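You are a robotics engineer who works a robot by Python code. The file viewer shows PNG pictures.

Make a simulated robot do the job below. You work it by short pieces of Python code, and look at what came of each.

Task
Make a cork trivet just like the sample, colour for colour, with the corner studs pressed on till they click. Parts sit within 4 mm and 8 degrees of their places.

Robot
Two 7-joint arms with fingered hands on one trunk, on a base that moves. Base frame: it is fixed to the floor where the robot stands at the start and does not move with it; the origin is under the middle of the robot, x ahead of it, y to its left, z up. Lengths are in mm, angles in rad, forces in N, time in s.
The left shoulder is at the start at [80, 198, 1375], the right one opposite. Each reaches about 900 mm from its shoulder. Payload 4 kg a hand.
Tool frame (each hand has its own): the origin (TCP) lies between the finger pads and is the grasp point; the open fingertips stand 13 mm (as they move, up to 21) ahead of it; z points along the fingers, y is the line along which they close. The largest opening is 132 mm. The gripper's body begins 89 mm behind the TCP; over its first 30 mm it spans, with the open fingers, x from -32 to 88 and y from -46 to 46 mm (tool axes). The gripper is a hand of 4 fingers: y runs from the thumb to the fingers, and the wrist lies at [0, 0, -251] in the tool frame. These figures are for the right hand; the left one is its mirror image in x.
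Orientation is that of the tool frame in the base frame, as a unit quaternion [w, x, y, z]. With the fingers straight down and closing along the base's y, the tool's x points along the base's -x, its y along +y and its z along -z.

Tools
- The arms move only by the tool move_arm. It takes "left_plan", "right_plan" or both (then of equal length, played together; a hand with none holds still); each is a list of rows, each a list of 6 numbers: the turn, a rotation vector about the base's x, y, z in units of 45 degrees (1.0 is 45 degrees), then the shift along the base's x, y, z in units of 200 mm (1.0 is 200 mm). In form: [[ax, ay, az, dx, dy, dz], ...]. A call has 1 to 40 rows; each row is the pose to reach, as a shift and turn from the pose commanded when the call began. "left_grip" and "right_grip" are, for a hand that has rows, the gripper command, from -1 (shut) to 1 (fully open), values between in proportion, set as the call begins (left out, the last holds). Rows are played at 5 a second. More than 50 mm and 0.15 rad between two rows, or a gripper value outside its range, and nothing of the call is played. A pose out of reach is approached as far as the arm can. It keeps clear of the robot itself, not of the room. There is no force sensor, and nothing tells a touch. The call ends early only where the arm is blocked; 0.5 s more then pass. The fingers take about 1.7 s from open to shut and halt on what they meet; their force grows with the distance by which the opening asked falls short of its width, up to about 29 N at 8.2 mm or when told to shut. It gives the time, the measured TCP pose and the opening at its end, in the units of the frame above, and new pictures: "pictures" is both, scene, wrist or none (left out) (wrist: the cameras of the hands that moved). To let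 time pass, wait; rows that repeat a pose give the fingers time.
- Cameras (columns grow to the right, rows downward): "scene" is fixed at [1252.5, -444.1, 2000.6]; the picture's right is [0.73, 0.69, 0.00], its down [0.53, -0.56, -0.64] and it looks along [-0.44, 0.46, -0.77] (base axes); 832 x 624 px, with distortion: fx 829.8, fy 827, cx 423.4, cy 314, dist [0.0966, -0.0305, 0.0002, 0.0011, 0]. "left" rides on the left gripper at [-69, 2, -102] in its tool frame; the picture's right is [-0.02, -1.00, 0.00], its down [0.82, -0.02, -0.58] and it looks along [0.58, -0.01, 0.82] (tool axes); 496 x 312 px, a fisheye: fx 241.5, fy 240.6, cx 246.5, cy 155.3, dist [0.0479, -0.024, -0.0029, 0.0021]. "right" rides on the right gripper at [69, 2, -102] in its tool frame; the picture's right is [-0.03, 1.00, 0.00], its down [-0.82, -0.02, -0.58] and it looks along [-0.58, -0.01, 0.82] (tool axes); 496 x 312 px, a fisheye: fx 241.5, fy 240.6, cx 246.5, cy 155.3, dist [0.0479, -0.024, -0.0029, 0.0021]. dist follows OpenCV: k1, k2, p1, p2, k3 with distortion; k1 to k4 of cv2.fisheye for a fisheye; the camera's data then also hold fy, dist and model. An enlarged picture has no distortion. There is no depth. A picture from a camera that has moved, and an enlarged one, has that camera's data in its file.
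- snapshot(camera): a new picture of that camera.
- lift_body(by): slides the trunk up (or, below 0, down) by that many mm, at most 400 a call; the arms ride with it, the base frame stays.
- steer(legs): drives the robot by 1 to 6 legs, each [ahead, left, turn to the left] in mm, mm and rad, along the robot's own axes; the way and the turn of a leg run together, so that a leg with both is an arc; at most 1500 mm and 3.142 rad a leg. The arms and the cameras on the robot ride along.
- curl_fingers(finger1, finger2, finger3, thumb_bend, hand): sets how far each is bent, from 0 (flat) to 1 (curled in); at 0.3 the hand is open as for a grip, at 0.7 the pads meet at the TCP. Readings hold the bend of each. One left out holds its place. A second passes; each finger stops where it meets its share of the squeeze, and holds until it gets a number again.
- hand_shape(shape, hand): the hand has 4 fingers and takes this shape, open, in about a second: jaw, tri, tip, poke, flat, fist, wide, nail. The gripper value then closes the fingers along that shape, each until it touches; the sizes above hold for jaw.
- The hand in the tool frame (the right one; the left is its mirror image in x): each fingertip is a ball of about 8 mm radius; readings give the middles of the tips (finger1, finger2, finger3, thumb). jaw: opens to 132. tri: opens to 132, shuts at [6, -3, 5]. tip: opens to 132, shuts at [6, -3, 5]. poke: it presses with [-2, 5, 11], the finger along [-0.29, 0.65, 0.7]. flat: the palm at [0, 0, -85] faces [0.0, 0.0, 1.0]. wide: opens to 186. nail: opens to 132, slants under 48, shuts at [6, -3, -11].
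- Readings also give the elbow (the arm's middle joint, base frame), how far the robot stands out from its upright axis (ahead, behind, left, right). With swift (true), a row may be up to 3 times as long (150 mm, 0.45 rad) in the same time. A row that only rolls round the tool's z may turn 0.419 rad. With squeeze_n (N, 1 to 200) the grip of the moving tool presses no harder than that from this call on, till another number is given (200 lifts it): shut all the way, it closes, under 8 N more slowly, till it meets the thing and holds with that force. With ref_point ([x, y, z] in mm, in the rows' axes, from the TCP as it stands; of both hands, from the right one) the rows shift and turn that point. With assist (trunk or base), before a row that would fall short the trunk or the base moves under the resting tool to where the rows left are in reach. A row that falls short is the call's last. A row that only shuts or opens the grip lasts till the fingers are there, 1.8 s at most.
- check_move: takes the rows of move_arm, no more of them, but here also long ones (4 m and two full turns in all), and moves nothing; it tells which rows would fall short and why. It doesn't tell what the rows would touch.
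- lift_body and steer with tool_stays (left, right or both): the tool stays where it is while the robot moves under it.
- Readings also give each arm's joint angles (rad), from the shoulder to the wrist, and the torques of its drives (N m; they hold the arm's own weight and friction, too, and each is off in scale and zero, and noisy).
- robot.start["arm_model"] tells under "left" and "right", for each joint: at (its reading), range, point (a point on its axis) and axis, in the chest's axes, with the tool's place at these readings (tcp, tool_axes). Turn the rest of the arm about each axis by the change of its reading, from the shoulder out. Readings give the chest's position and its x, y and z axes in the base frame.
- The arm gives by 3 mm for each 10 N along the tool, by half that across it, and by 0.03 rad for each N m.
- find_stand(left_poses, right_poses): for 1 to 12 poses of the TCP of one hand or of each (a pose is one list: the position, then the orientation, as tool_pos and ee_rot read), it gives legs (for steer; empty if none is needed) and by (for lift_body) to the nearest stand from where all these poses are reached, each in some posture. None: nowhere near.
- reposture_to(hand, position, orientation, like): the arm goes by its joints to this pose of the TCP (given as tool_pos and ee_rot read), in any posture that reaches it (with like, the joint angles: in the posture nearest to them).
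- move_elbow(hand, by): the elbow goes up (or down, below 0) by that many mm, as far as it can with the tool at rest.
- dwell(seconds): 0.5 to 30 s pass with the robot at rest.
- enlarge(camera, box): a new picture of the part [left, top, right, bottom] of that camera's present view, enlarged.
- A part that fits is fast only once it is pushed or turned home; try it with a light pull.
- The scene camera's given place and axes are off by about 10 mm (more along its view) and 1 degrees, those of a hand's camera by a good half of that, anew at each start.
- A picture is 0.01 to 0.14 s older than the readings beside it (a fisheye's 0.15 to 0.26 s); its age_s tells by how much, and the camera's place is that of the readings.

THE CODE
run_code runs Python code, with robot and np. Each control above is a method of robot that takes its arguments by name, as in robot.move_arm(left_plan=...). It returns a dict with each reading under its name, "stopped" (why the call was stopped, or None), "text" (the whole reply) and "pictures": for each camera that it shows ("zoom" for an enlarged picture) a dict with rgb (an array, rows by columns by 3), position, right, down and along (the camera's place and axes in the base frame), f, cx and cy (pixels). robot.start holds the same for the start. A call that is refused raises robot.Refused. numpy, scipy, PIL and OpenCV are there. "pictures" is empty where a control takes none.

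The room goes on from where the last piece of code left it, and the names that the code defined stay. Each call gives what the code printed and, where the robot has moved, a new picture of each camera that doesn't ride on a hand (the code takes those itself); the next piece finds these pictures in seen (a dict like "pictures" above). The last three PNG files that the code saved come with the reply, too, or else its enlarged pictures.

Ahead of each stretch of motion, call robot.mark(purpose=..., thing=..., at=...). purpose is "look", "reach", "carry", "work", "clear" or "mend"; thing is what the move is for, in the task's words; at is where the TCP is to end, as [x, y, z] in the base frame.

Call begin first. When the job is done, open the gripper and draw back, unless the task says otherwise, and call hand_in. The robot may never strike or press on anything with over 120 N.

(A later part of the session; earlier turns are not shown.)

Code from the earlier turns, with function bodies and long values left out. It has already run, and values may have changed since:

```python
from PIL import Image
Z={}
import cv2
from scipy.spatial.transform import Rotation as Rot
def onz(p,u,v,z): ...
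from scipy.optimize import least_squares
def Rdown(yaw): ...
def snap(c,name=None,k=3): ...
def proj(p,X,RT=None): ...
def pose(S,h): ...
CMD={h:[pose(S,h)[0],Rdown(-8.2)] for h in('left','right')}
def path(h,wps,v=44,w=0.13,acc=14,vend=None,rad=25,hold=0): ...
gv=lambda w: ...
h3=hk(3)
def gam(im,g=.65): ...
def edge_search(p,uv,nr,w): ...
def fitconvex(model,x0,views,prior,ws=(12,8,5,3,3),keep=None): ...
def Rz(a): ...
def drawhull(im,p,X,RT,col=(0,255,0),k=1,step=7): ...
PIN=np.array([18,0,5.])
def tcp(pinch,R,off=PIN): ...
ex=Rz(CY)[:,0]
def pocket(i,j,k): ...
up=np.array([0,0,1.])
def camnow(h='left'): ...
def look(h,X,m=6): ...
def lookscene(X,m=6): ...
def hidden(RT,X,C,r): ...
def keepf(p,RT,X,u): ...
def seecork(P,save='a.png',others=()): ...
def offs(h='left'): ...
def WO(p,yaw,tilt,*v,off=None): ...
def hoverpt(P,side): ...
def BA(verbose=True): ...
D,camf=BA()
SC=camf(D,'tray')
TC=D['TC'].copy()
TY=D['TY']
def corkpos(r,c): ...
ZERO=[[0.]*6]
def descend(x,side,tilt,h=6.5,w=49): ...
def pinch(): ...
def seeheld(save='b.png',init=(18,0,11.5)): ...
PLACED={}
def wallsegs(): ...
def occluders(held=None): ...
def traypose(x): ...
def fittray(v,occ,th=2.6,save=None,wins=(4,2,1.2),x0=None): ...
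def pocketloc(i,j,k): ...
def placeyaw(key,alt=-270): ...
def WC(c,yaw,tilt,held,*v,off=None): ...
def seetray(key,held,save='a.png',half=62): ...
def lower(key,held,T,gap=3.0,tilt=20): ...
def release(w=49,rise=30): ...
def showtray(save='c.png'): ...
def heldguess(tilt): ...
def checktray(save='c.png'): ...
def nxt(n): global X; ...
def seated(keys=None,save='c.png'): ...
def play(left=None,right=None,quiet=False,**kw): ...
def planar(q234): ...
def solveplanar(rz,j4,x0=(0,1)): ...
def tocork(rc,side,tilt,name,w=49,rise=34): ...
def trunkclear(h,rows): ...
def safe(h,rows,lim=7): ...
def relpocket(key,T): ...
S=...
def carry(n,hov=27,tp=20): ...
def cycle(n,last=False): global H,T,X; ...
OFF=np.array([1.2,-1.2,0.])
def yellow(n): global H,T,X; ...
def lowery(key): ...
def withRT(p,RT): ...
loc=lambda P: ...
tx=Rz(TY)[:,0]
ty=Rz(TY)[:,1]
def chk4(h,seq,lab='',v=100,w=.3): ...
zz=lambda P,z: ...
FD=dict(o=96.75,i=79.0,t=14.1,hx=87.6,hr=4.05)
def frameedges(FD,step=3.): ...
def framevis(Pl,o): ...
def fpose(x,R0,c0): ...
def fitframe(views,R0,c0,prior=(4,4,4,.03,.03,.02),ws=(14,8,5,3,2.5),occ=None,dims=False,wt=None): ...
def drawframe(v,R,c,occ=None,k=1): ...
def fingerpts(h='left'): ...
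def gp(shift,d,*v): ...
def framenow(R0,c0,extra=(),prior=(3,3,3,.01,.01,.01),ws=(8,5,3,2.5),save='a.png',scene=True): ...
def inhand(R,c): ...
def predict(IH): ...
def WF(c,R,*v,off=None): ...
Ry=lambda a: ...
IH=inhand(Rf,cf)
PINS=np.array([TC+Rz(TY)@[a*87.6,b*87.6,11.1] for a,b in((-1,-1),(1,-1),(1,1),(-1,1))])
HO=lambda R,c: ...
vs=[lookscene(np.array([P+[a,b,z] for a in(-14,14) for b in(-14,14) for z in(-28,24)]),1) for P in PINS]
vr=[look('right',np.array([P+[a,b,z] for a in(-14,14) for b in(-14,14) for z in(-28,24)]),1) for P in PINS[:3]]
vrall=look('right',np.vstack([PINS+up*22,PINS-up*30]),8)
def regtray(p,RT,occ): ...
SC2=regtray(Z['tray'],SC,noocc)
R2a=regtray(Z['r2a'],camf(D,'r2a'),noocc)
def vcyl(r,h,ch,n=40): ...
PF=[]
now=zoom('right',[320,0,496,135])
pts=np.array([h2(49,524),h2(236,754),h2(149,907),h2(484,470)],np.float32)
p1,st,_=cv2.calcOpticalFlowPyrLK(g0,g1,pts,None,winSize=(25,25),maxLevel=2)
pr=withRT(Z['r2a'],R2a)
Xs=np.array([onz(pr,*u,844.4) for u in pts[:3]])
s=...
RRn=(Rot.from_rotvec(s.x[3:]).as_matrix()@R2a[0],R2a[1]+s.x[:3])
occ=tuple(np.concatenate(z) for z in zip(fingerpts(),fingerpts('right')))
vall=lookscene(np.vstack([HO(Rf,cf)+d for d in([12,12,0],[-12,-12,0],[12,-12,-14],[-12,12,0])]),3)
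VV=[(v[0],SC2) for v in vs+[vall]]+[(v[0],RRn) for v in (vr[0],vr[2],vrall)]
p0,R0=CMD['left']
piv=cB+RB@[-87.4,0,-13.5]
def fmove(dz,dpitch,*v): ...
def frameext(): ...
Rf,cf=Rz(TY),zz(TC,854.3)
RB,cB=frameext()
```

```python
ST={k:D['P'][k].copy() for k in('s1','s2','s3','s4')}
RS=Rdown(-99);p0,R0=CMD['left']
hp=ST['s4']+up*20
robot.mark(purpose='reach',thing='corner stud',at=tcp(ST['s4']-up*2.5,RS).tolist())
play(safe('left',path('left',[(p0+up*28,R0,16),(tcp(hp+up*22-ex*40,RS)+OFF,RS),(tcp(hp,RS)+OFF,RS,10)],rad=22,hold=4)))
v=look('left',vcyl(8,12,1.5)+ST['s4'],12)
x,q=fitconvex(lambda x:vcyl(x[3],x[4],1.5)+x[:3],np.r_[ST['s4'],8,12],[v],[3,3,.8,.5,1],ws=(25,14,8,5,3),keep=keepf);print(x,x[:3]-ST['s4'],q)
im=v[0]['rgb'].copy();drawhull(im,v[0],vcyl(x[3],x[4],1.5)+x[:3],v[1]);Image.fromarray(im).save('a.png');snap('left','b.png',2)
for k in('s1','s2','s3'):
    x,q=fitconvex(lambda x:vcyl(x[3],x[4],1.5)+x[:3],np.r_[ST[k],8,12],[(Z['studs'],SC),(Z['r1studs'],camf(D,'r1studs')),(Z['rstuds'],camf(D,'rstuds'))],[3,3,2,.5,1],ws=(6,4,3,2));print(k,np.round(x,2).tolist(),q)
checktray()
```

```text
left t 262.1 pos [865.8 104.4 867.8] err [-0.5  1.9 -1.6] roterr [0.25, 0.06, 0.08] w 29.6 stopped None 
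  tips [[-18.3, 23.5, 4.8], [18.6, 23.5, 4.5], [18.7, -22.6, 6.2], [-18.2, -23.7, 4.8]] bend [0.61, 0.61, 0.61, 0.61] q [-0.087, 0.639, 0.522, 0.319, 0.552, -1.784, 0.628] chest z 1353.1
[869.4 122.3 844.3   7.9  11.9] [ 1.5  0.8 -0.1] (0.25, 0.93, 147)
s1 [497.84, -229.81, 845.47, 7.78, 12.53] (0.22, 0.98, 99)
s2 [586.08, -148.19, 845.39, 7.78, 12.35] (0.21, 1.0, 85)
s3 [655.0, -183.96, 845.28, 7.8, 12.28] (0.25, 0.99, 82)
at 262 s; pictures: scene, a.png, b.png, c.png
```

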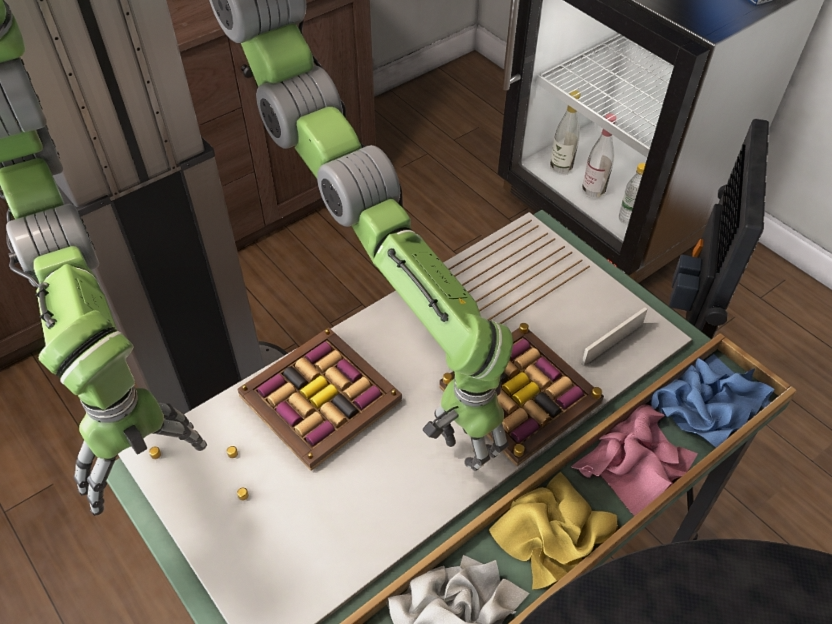

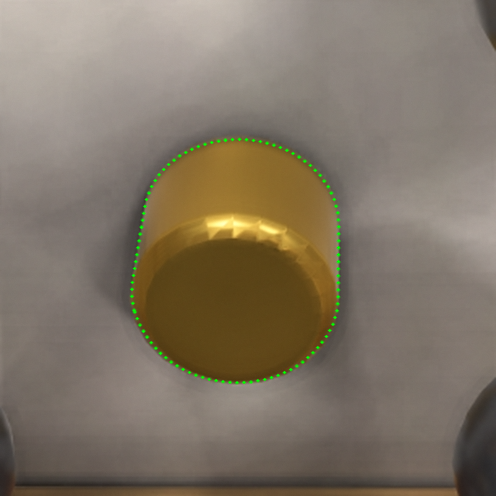

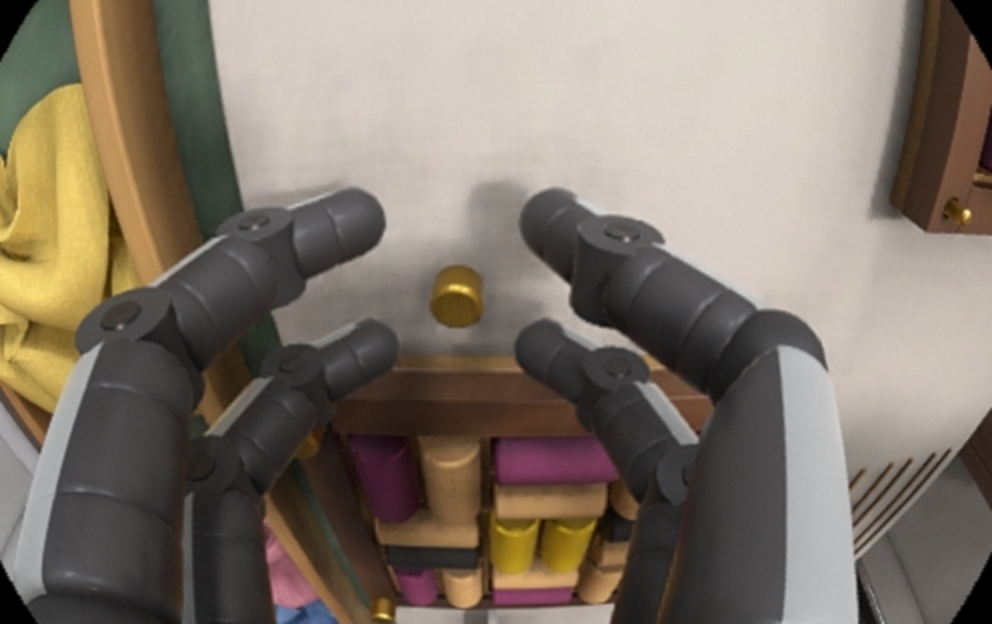

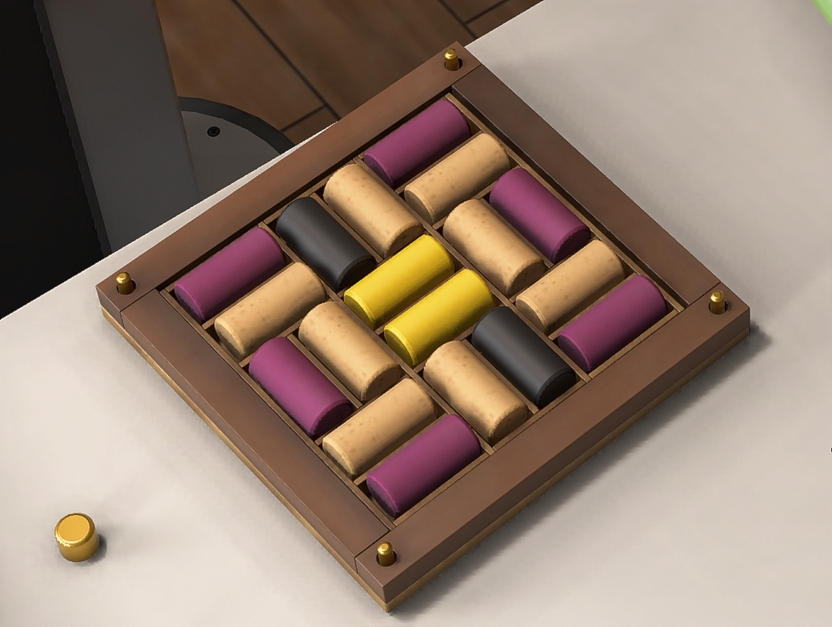

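```python
SR,SH=7.88,12.1
def smodel(x): return vcyl(SR,SH,1.5)+x[:3]
def keeph(h): return lambda p,RT,X,u:~hidden(RT,X,*fingerpts(h))
def seestud(P,h='left',save='a.png'):
    v=look(h,smodel(P),12);x,q=fitconvex(smodel,P,[v],[3,3,1.],ws=(30,18,10,5,3),keep=keeph(h));print(' stud',x,x-P,q)
    im=v[0]['rgb'].copy();drawhull(im,v[0],smodel(x),v[1]);Image.fromarray(im).save(save);return x,q
PINH={'left':np.array([18,0,5.]),'right':np.array([-18,0,5.])}
def heldstud(h,save='b.png',init=None):
    p,R=pose(S,h);init=np.r_[PINH[h]+[0,0,-2.6],0,0] if init is None else init
    m=lambda x:((vcyl(SR,SH,1.5)*[1,-1,-1]+[0,0,-SH/2])@Rot.from_euler('xy',x[3:5],degrees=True).as_matrix().T+[0,0,SH/2]+x[:3])@R.T+p
    v=look(h,m(init),12)
    kp=lambda p_,RT,X,u:np.abs(((X-p)@R)[:,1]-init[1])<6.8
    x,q=fitconvex(m,init,[v],[2,2,.7,2,4],ws=(25,16,10,5,3),keep=kp);print(' held stud',x,q)
    im=v[0]['rgb'].copy();drawhull(im,v[0],m(x),v[1]);Image.fromarray(im).save(save);return x,q
x,q=seestud(ST['s4']+[1.5,.8,0]);o=offs()
robot.mark(purpose='reach',thing='corner stud',at=tcp(x-up*2.5,RS).tolist())
play(path('left',[(tcp(x+up*8,RS)+o,RS,10),(tcp(x-up*2.5,RS)+o,RS,5)],rad=2,acc=7))
PF=np.array(PF);PF[:,2]=862.35
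R11=Rdown(TY);tp=PF[2]+up*(9.6+11)
robot.mark(purpose='carry',thing='corner stud',at=tcp(PF[2]+up*2,R11).tolist())
p0=CMD['left'][0]
wp=[(p0+up*42,RS,18),(tcp(tp+up*12+tx*25,Rdown(TY-12))+OFF,Rdown(TY-12)),(tcp(tp,R11)+OFF,R11,9)]
play(safe('left',ZERO*2+path('left',wp,rad=22,hold=5)),left_grip=gv(9.5))
HS=heldstud('left');Image.fromarray(look('left',np.array([PF[2]+[a,b,z] for a in(-25,15) for b in(-25,25) for z in(-10,25)]),2)[0]['rgb']).resize((992,992),Image.BICUBIC).save('a.png')
```

```text
stud [869.5 122.7 843.8] [ 0.1  0.4 -0.6] (0.26, 0.93, 147)
left t 263.8 pos [866.3 104.8 848.5] err [-0.9  1.7  0.7] roterr [0.25, 0.06, 0.08] w 29.6 stopped None 
  tips [[-18.3, 23.5, 4.8], [18.6, 23.5, 4.5], [18.7, -22.6, 6.2], [-18.2, -23.7, 4.8]] bend [0.61, 0.61, 0.61, 0.61] q [-0.086, 0.686, 0.429, 0.307, 0.517, -1.707, 0.593] chest z 1353.1
left t 270.5 pos [724.   96.7 887.3] err [-0.4  0.8 -0.7] roterr [0.0, 0.11, 0.16] w 9.7 stopped None 
  tips [[-17.2, 12.4, 4.8], [17.0, 14.6, 4.9], [17.5, -14.2, 6.0], [-17.4, -12.8, 4.7]] bend [0.67, 0.67, 0.67, 0.67] q [-0.175, -0.25, 1.478, 0.368, 0.635, -1.95, 2.447] chest z 1353.8
 held stud [17.8  0.   4.1 -2.3  3.5] (0.19, 0.98, 91)
at 271 s; pictures: scene, b.png, a.png
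```

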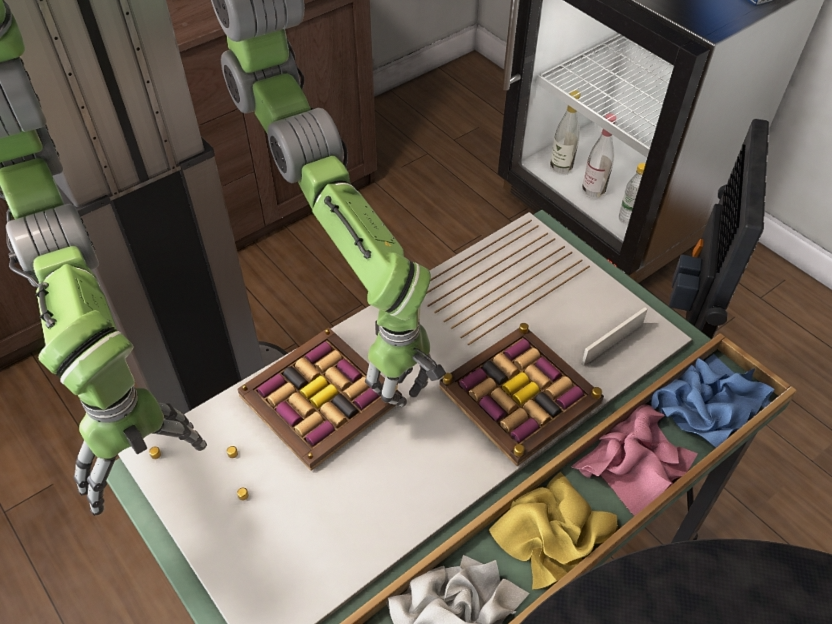

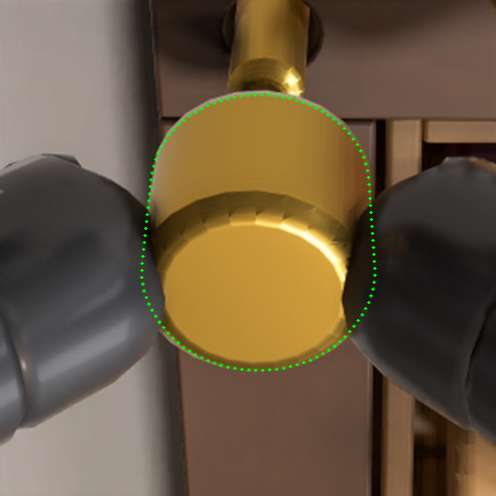

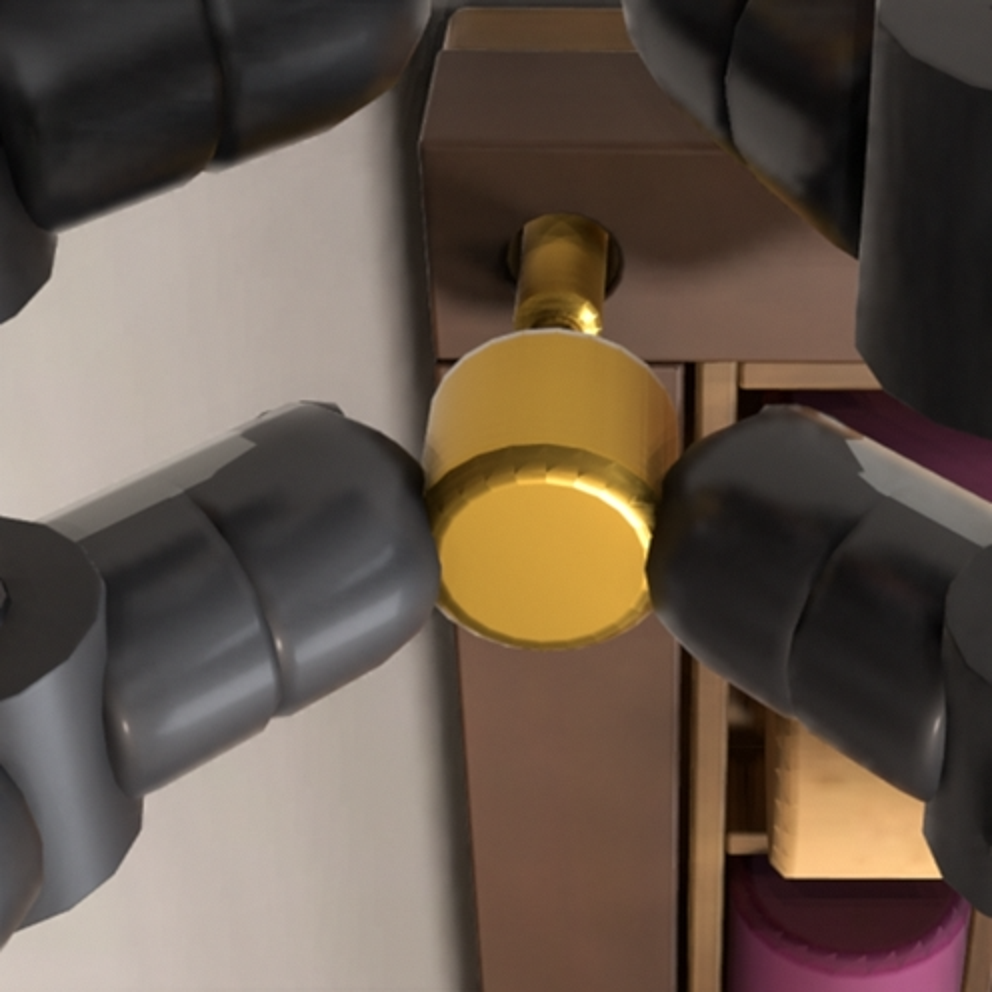

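```python
def curvefit(model,x0,v,prior,ws=(12,8,5,3)):
    """model(x)-> points, tangents (3D)"""
    x=np.array(x0,float);x0=x.copy();prior=np.array(prior,float);p,RT=v
    for w in ws:
        X,Tn,ok=model(x);u=proj(p,X,RT);t=proj(p,X+.2*Tn,RT)-u;t/=np.linalg.norm(t,axis=1)[:,None];nr=np.c_[t[:,1],-t[:,0]]
        off,k=edge_search(p,u,nr,w);k&=ok;q=u+off[:,None]*nr
        s=least_squares(lambda x:np.r_[((proj(p,model(x)[0],RT)-q)*nr).sum(1)[k],(x-x0)/prior],x,loss='cauchy',f_scale=max(.8,w/5),x_scale=prior);x=s.x
    r=s.fun[:-len(x)];return x,(round(float(np.median(np.abs(r))),2),round(float((np.abs(r)<1).mean()),2),len(r))
p,R=pose(S,'left');vz=look('left',np.array([PF[2]+[a,b,z] for a in(-11,11) for b in(-14,14) for z in(-9,22)]),1)
im=cv2.resize(gam(vz[0]['rgb'],.8),None,fx=3,fy=3,interpolation=cv2.INTER_CUBIC);Image.fromarray(im).save('a.png');print(vz[0]['f'])
```

```text
1718.9
at 271 s; pictures: a.png
```

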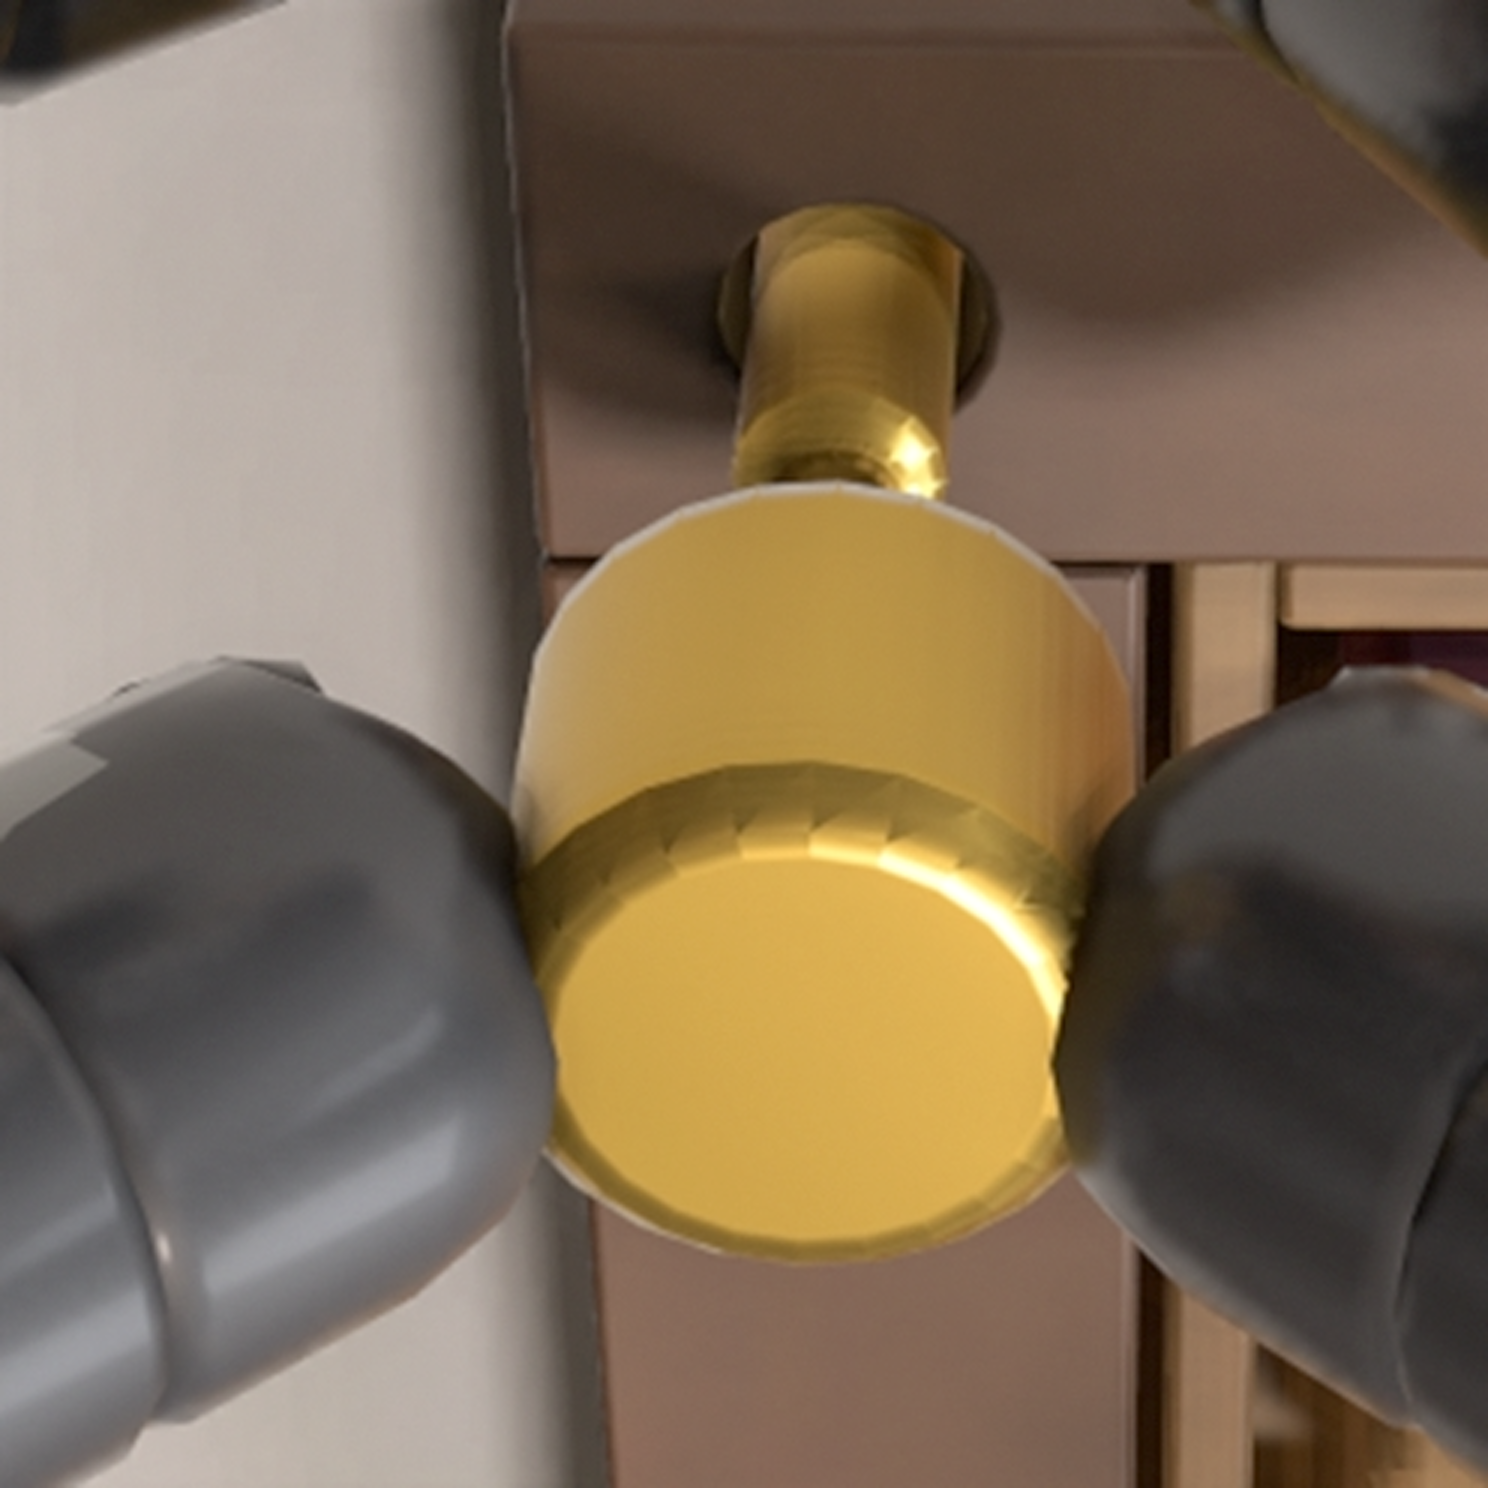

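```python
def rcyl(r,h,ch,n=48):
    th=np.linspace(0,2*np.pi,n,endpoint=False);prof=[(r-ch+ch*np.sin(a),-ch+ch*np.cos(a)) for a in np.linspace(0,np.pi/2,4)];prof+=[(a,-h-z) for a,z in prof]
    return np.vstack([np.c_[a*np.cos(th),a*np.sin(th),np.full(n,z)] for a,z in prof])
for k in('s1','s2','s3'):
    x,q=fitconvex(lambda x:rcyl(x[3],x[4],1.6)+x[:3],np.r_[ST[k],8,13],[(Z['studs'],SC),(Z['r1studs'],camf(D,'r1studs')),(Z['rstuds'],camf(D,'rstuds'))]+([(Z['sstud'],SC)] if k=='s2' else []),[3,3,2,.5,1],ws=(6,4,3,2));print(k,np.round(x,2).tolist(),q)
FT=np.array([612.3,18.4,854.8])
def seeframe(h,corner,save='b.png'):
    c=PF[corner];dx=np.sign((c-TC)@tx);dy=np.sign((c-TC)@ty);RT=camnow(h)
    V=[look(h,np.array([c+tx*a*dx+ty*b*dy+up*z for a in(-30,14) for b in(-30,14) for z in(-22,0)]),2),look(h,np.array([c+tx*a*dx+ty*b*dy+up*z for a in(-180,14) for b in(-100,14) for z in(-22,0)]),2)]
    C,r=fingerpts(h);p,R=pose(S,h);C=list(C)+[p+R@(PINH[h]+[0,0,5]),c-up*3];r=list(r)+[11,5.5]
    for k in PLACED:
        P,aly=pocket(*k);d=Rz(TY)[:,1 if aly else 0]
        for t in np.linspace(-16,16,9): C.append(P+d*t);r.append(11.3)
    occ=(np.array(C),np.array(r));x,q=fitframe(V,Rz(TY),FT,prior=(3,3,3,.003,.003,.006),ws=(18,10,6,3,2.5),occ=occ);Rf,cf=fpose(x,Rz(TY),FT)
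    print(' frame d',x[:3],np.degrees(x[3:]).round(2).tolist(),q);Image.fromarray(np.hstack([drawframe(v,Rf,cf,occ) for v in V])).save(save);return Rf,cf
_fe=frameedges
def frameedges(FD,step=3.):
    P,T_,k=_fe(FD,step);m=k!='ib';return P[m],T_[m],k[m]
Rf,cf=seeframe('left',2);hole=HO(Rf,cf)[2]
pz=withRT(*vz);print('hole by frame',hole,'by pick',onz(pz,*h3(859,313),hole[2]))
def circ(r,z,n=90): th=np.linspace(0,2*np.pi,n);return np.c_[r*np.cos(th),r*np.sin(th),np.full(n,z)]
def ext(X): u=(proj(vz[0],X,vz[1])+.5)*3-.5;return u
# pin: shoulder arc apex, flat-top apex, side lines
def fp(x):
    c=np.r_[x[:2],hole[2]+x[2]];sh=ext(circ(x[3],-1.4)+c);ft=ext(circ(x[3]-1.4,0)+c);r=[sh[:,1].min()-392,ft[:,1].min()-453]
    for vv,(l,rr) in((300,(752,960)),(440,(736,950))):
        cs=[ext(circ(x[3],z)+c) for z in(-9,-1.4)];L=[k[k[:,0].argmin()] for k in cs];Rr=[k[k[:,0].argmax()] for k in cs]
        li=lambda A:A[0][0]+(vv-A[0][1])*(A[1][0]-A[0][0])/(A[1][1]-A[0][1]);r+=[li(L)-l,li(Rr)-rr]
    return np.r_[r,(x[2]-7.55)/.02]
s=least_squares(fp,np.r_[hole[:2],7.55,2.9],diff_step=1e-5);pin=np.r_[s.x[:2],hole[2]+s.x[2]];print('pin',pin,s.x[3].round(2),s.fun,'pin-hole',(pin-hole)@Rz(TY))
def fs(x):
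    Rr=Rot.from_rotvec([x[3],x[4],0]).as_matrix();T_=lambda X:X@Rr.T+x[:3];ft=ext(T_(circ(x[5],0)));al=ext(T_(rcyl(8,12.9,1.6,120)));sh=ext(T_(circ(8,-1.6)));bt=ext(T_(circ(8,-11.3)))
    return np.r_[ft[:,1].min()-857,ft[:,1].max()-1240,ft[:,0].min()-557,ft[:,0].max()-1055,al[:,1].min()-480,al[:,1].max()-1263,sh[:,1].min()-762,bt[:,0].min()-527,bt[:,0].max()-1135,x[3:5]/.02,(x[5]-6.4)/.1]
s=least_squares(fs,np.r_[p+R@[18,0,4],0,0,6.3],diff_step=1e-5,x_scale=[1,1,1,.02,.02,.2]);top=s.x[:3];bot=top+Rot.from_rotvec([s.x[3],s.x[4],0]).as_matrix()@[0,0,-12.9]
print('stud top',top,'tool',R.T@(top-p),np.degrees(s.x[3:5]),s.x[5],s.fun);print('pin - stud bottom',pin-bot)
```

```text
s1 [497.84, -229.79, 845.43, 7.79, 13.67] (0.25, 0.98, 99)
s2 [586.12, -148.2, 845.11, 7.94, 13.24] (0.25, 1.0, 204)
s3 [655.06, -184.0, 845.25, 7.81, 13.38] (0.25, 1.0, 82)
 frame d [ 1.  -0.6 -1.5] [-0.23, 0.1, 0.03] (0.25, 0.96, [35, 195])
hole by frame [707.5  98.3 852.8] by pick [707.6  98.  852.8]
pin [706.1  98.4 860.3] 3.02 [-4.8  4.8 -0.1 -1.3  0.1  1.3 -0.1] pin-hole [-1.4  0.   7.5]
stud top [706.3  98.1 883.6] tool [17.7  0.   3.7] [-0.6 -2.4] 6.08203704418358 [ 5.8 -6.4 -5.3  4.4 11.  -3.7 -6.6 -7.1  8.1 -0.6 -2.1 -3.2]
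pin - stud bottom [ -0.7   0.5 -10.4]
at 271 s; pictures: b.png
```

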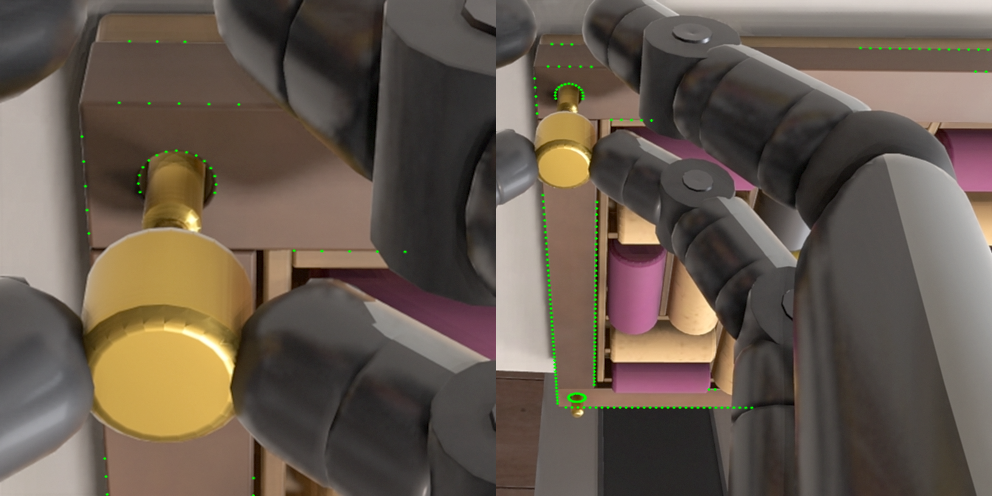

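```python
SR,SH=7.95,13.2
def smodel(x): return rcyl(SR,SH,1.6)+x[:3]
def heldstud(h,save='b.png',init=None):
    p,R=pose(S,h);init=np.r_[PINH[h]+[0,0,-2],0,0] if init is None else init
    m=lambda x:((rcyl(SR,SH,1.6)+[0,0,SH/2])@Rot.from_euler('xy',x[3:5],degrees=True).as_matrix().T+[0,0,SH/2]+x[:3])@R.T+p
    v=look(h,m(init),12)
    kp=lambda p_,RT,X,u:(np.abs(((X-p)@R)[:,1]-init[1])<6)|(((X-p)@R)[:,2]>init[2]+8.5)
    x,q=fitconvex(m,init,[v],[2,2,1,1,1.5],ws=(25,16,10,5,3),keep=kp);print(' held stud',x,q)
    im=v[0]['rgb'].copy();drawhull(im,v[0],m(x),v[1]);Image.fromarray(im).save(save);return x,q
HS=heldstud('left')
tq0=np.array(S['left_joint torques']);print(tq0)
p0,R0=CMD['left'];d=np.array([-.3,.4,0]);PZ=p0+d
robot.mark(purpose='work',thing='corner stud',at=(PZ-up*18).tolist())
play(path('left',[(PZ-up*7,R0,5),(PZ-up*15,R0,2.5)],rad=1,acc=4,hold=3));print(np.array(S['left_joint torques'])-tq0)
HS=heldstud('left','a.png',HS[0]);Rf,cf=seeframe('left',2);p,R=pose(S,'left');print('stud top over frame',(p+R@HS[0][:3]-HO(Rf,cf)[2])@Rz(TY))
```

```text
held stud [18.3  0.1  4.6 -0.5  0.4] (0.26, 0.91, 117)
[-0.8 11.3 11.3  6.8  0.1 -0.   0. ]
left t 272.2 pos [723.2  96.6 873.4] err [-0.9  0.3  0.4] roterr [0.0, 0.11, 0.16] w 10.0 stopped None 
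  tips [[-17.2, 12.4, 4.8], [17.4, 12.7, 5.1], [17.7, -12.2, 4.5], [-17.4, -12.8, 4.7]] bend [0.67, 0.67, 0.67, 0.67] q [-0.175, -0.244, 1.442, 0.372, 0.614, -1.906, 2.424] chest z 1353.8
[-0.1 -1.3 -0.6 -0.3 -0.1 -0.5 -0.1]
 held stud [15.8  0.5  1.4 -0.2 -9.4] (0.27, 0.96, 83)
 frame d [ 0.6 -0.6 -0.4] [-0.08, 0.03, -0.03] (0.24, 0.95, [27, 177])
stud top over frame [ 0.3  0.1 17.8]
at 272 s; pictures: scene, a.png, b.png
```

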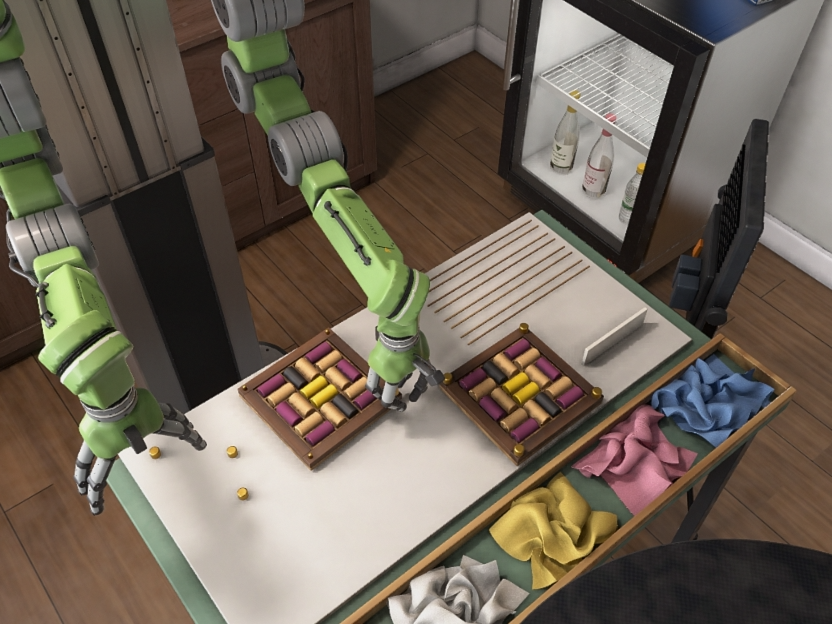

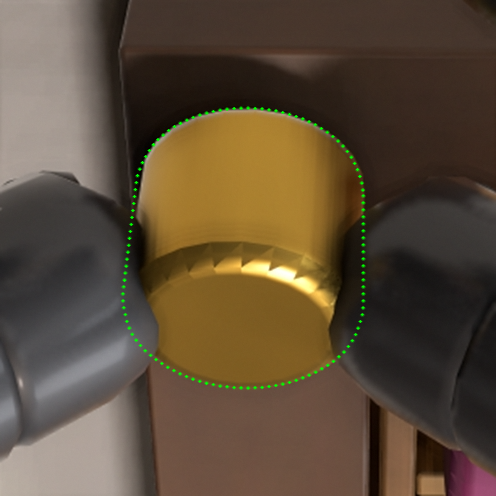

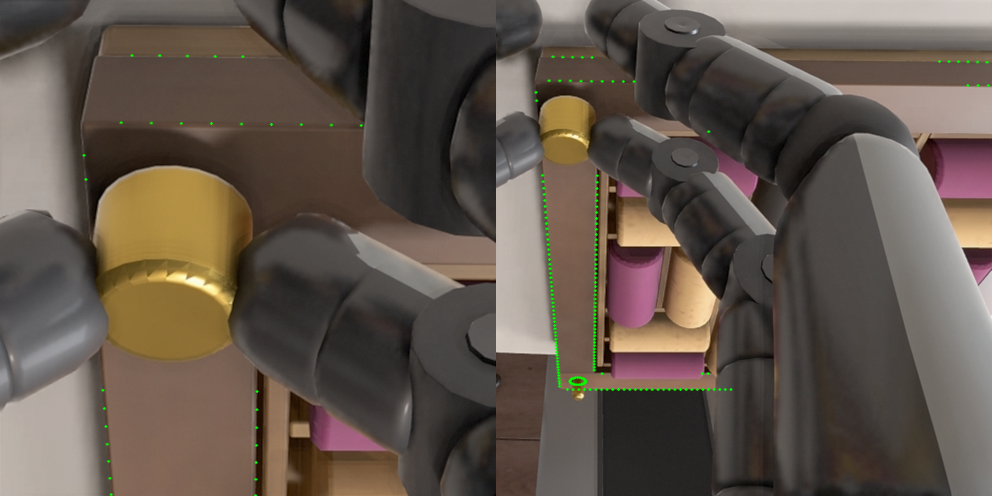

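```python
box=np.array([PF[2]+[a,b,z] for a in(-16,16) for b in(-16,16) for z in(-14,20)])
v1=lookscene(box,1);v2=look('right',box,1);vz=look('left',box,1)
Image.fromarray(gam(v1[0]['rgb'],.7)).save('a.png');Image.fromarray(gam(v2[0]['rgb'],.8)).resize((992,992),Image.BICUBIC).save('b.png')
Image.fromarray(cv2.resize(gam(vz[0]['rgb'],.8),None,fx=3,fy=3,interpolation=cv2.INTER_CUBIC)).save('c.png')
```

```text
at 272 s; pictures: a.png, b.png, c.png
```

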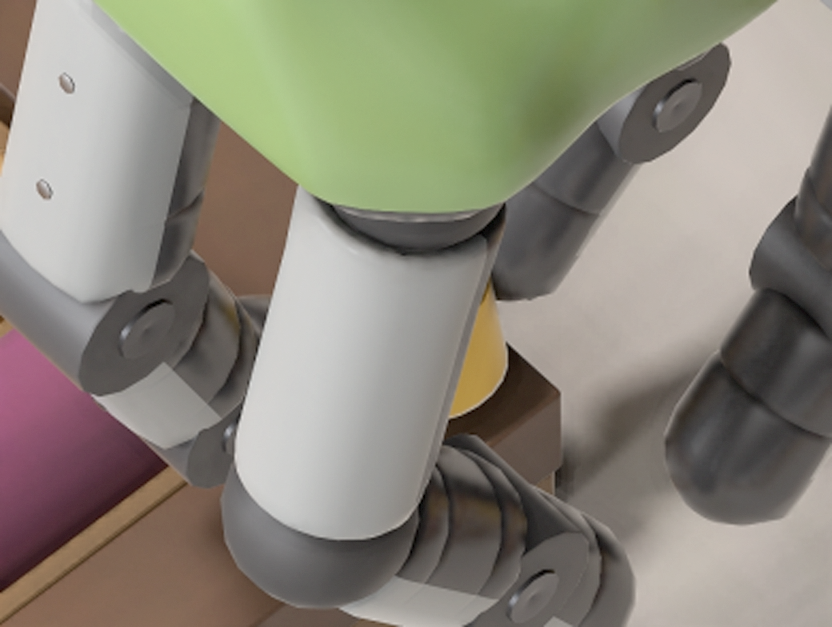

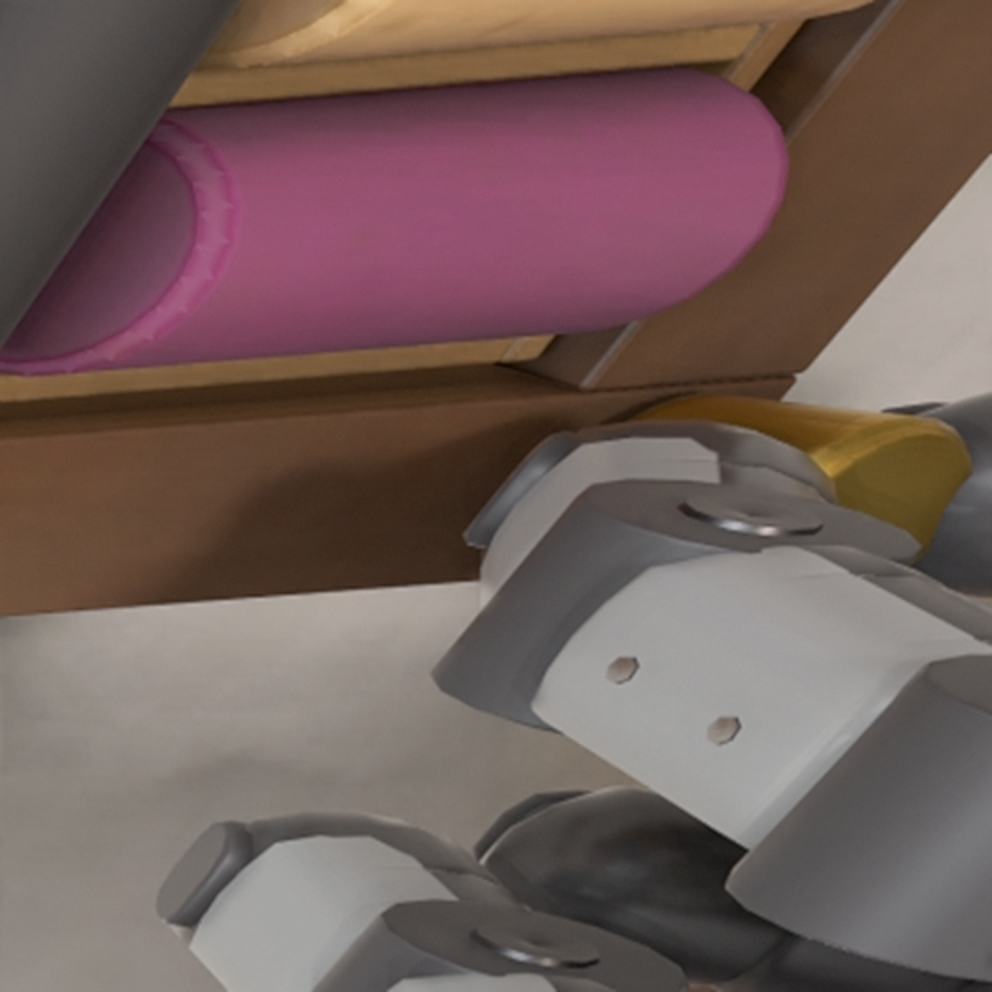

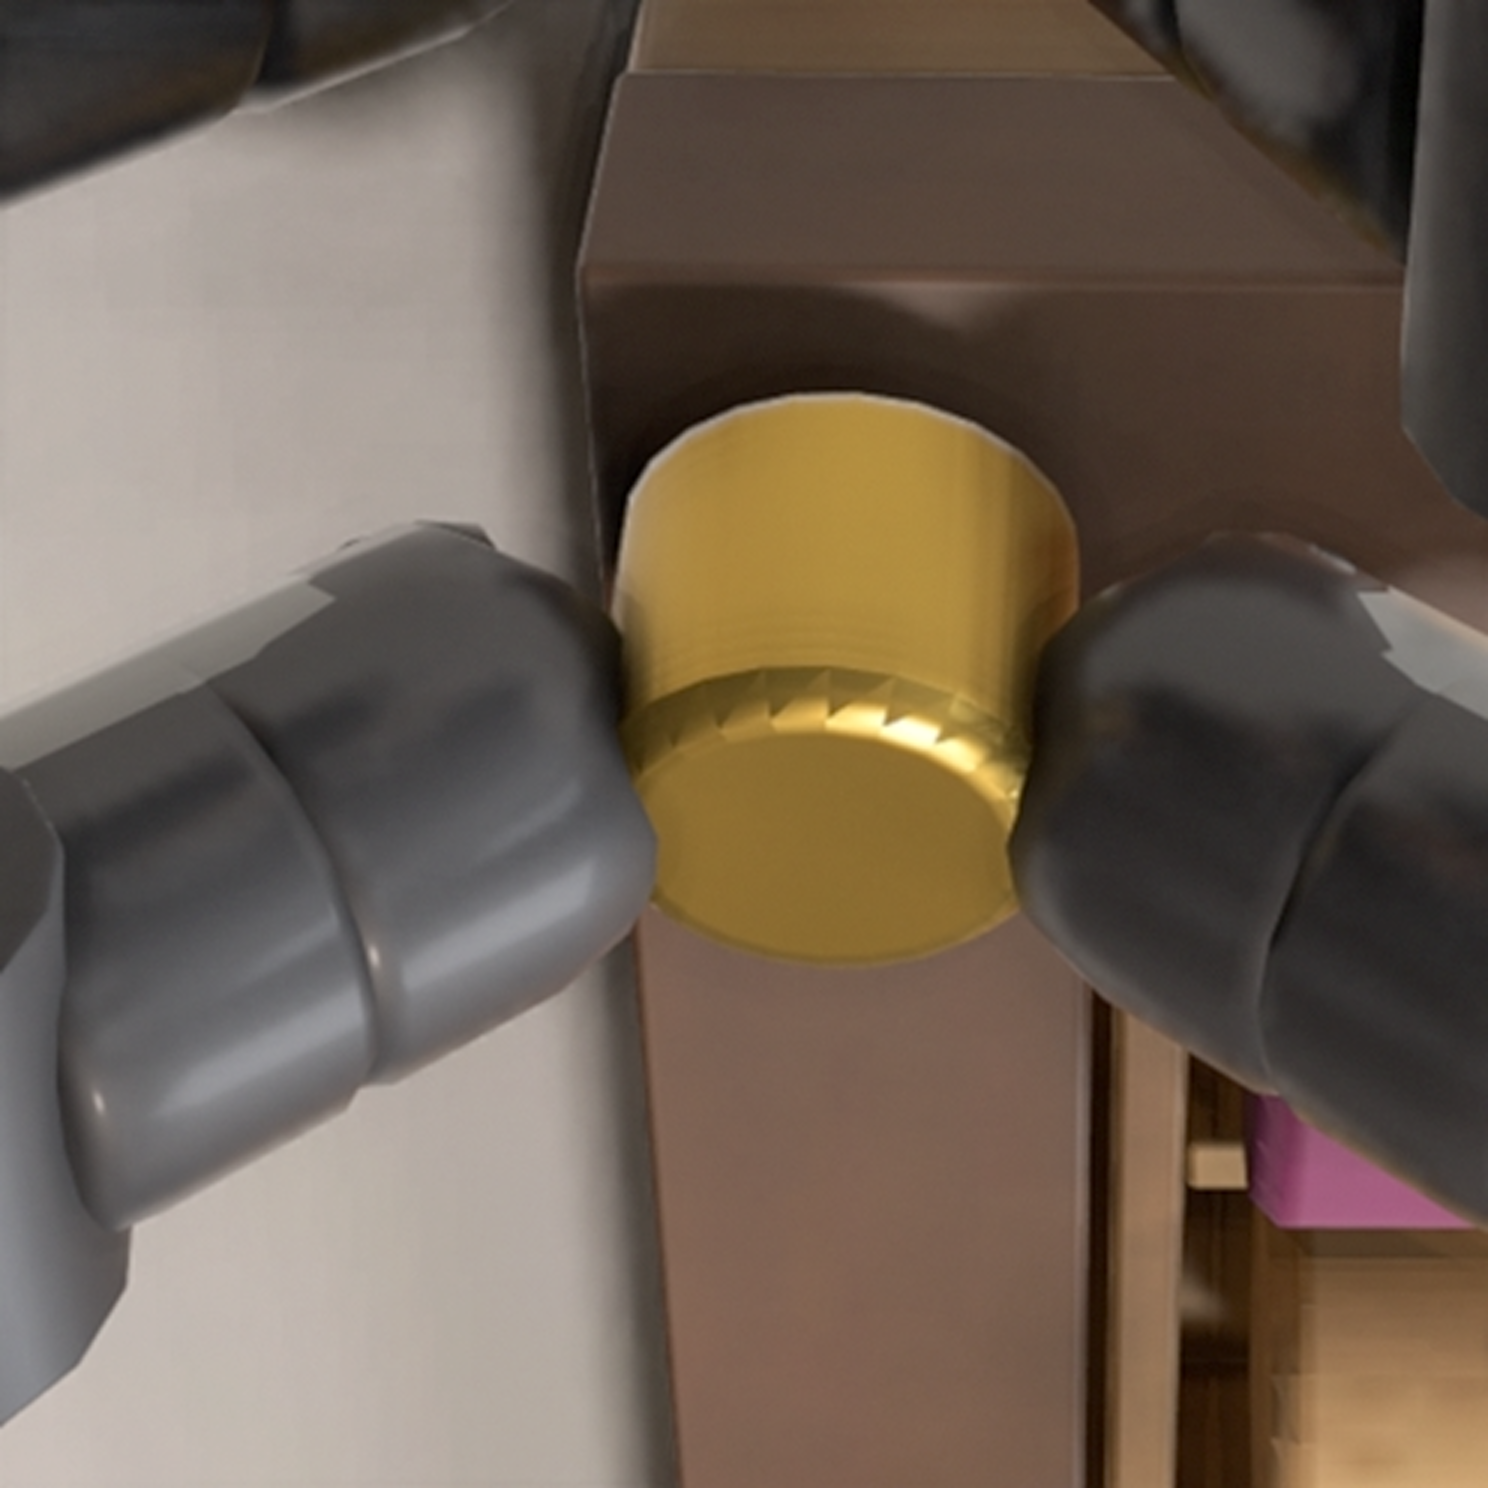

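```python
p,R=pose(S,'left');hole=HO(Rf,cf)[2];pin=hole+Rz(TY)@[-1.05,0,8]
def fs(x):
    Rr=Rot.from_rotvec([x[3],x[4],0]).as_matrix();T_=lambda X:X@Rr.T+x[:3];ft=ext(T_(circ(6.1,0)));al=ext(T_(rcyl(8,13.2,1.75,120)));sh=ext(T_(circ(8,-1.9)));bt=ext(T_(circ(8,-11.45)))
    return np.r_[ft[:,1].min()-733,ft[:,1].max()-960,(ft[:,0].min()+ft[:,0].max())/2-833,al[:,1].min()-392,al[:,1].max()-968,sh[:,1].min()-667,bt[:,0].min()-624,bt[:,0].max()-1080,x[3]/.02]
s=least_squares(fs,np.r_[p+R@[18,0,3],0,-.2],diff_step=1e-5,x_scale=[1,1,1,.02,.02]);top=s.x[:3];bot=top+Rot.from_rotvec([s.x[3],s.x[4],0]).as_matrix()@[0,0,-13.2]
print('tool',R.T@(top-p),np.degrees(s.x[3:5]),s.fun);print('top-pin',(top-pin)@Rz(TY),'bottom-pin',(bot-pin)@Rz(TY),'pinch-pin',(p+R@PIN-pin)@Rz(TY))
```

```text
tool [17.6  0.3  1.5] [ -1.9 -14.5] [  8.9  -4.7  -0.4   9.4  -2.1 -11.4  -7.6   8.1  -1.6]
top-pin [-0.5 -0.   9.7] bottom-pin [ 2.9 -0.2 -3.1] pinch-pin [-0.8 -0.3  6.2]
at 272 s; pictures: none, as the robot has not moved
```

```python
WP=82;o=offs();p0,R0=CMD['left'];TIP={'left':np.array([18,WP/2+8,5])}
hover=pin+up*(10+8.3+6)
robot.mark(purpose='reach',thing='corner stud',at=(hover-R0@TIP['left']).tolist())
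play(ZERO+path('left',[(p0+up*17,R0,12),(hover-R0@TIP['left']+o,R0,16)],rad=8,acc=8,hold=4),left_grip=gv(WP))
vz=look('left',box+up*5,6);Image.fromarray(gam(vz[0]['rgb'],.8)).resize((992,992),Image.BICUBIC).save('a.png')
v1=lookscene(box,1);Image.fromarray(gam(v1[0]['rgb'],.7)).save('b.png')
v2=look('right',box,1);Image.fromarray(gam(v2[0]['rgb'],.8)).save('c.png')
```

```text
left t 275.5 pos [717.7  47.6 891.5] err [-3.4 -0.1  0.4] roterr [0.0, 0.11, 0.16] w 82.1 stopped None 
  tips [[-18.4, 49.3, 4.9], [17.3, 48.6, 5.2], [18.1, -49.2, 5.2], [-17.9, -48.4, 4.1]] bend [0.45, 0.45, 0.45, 0.45] q [-0.283, -0.171, 1.45, 0.309, 0.628, -1.936, 2.548] chest z 1353.8
at 276 s; pictures: scene, a.png, b.png, c.png
```

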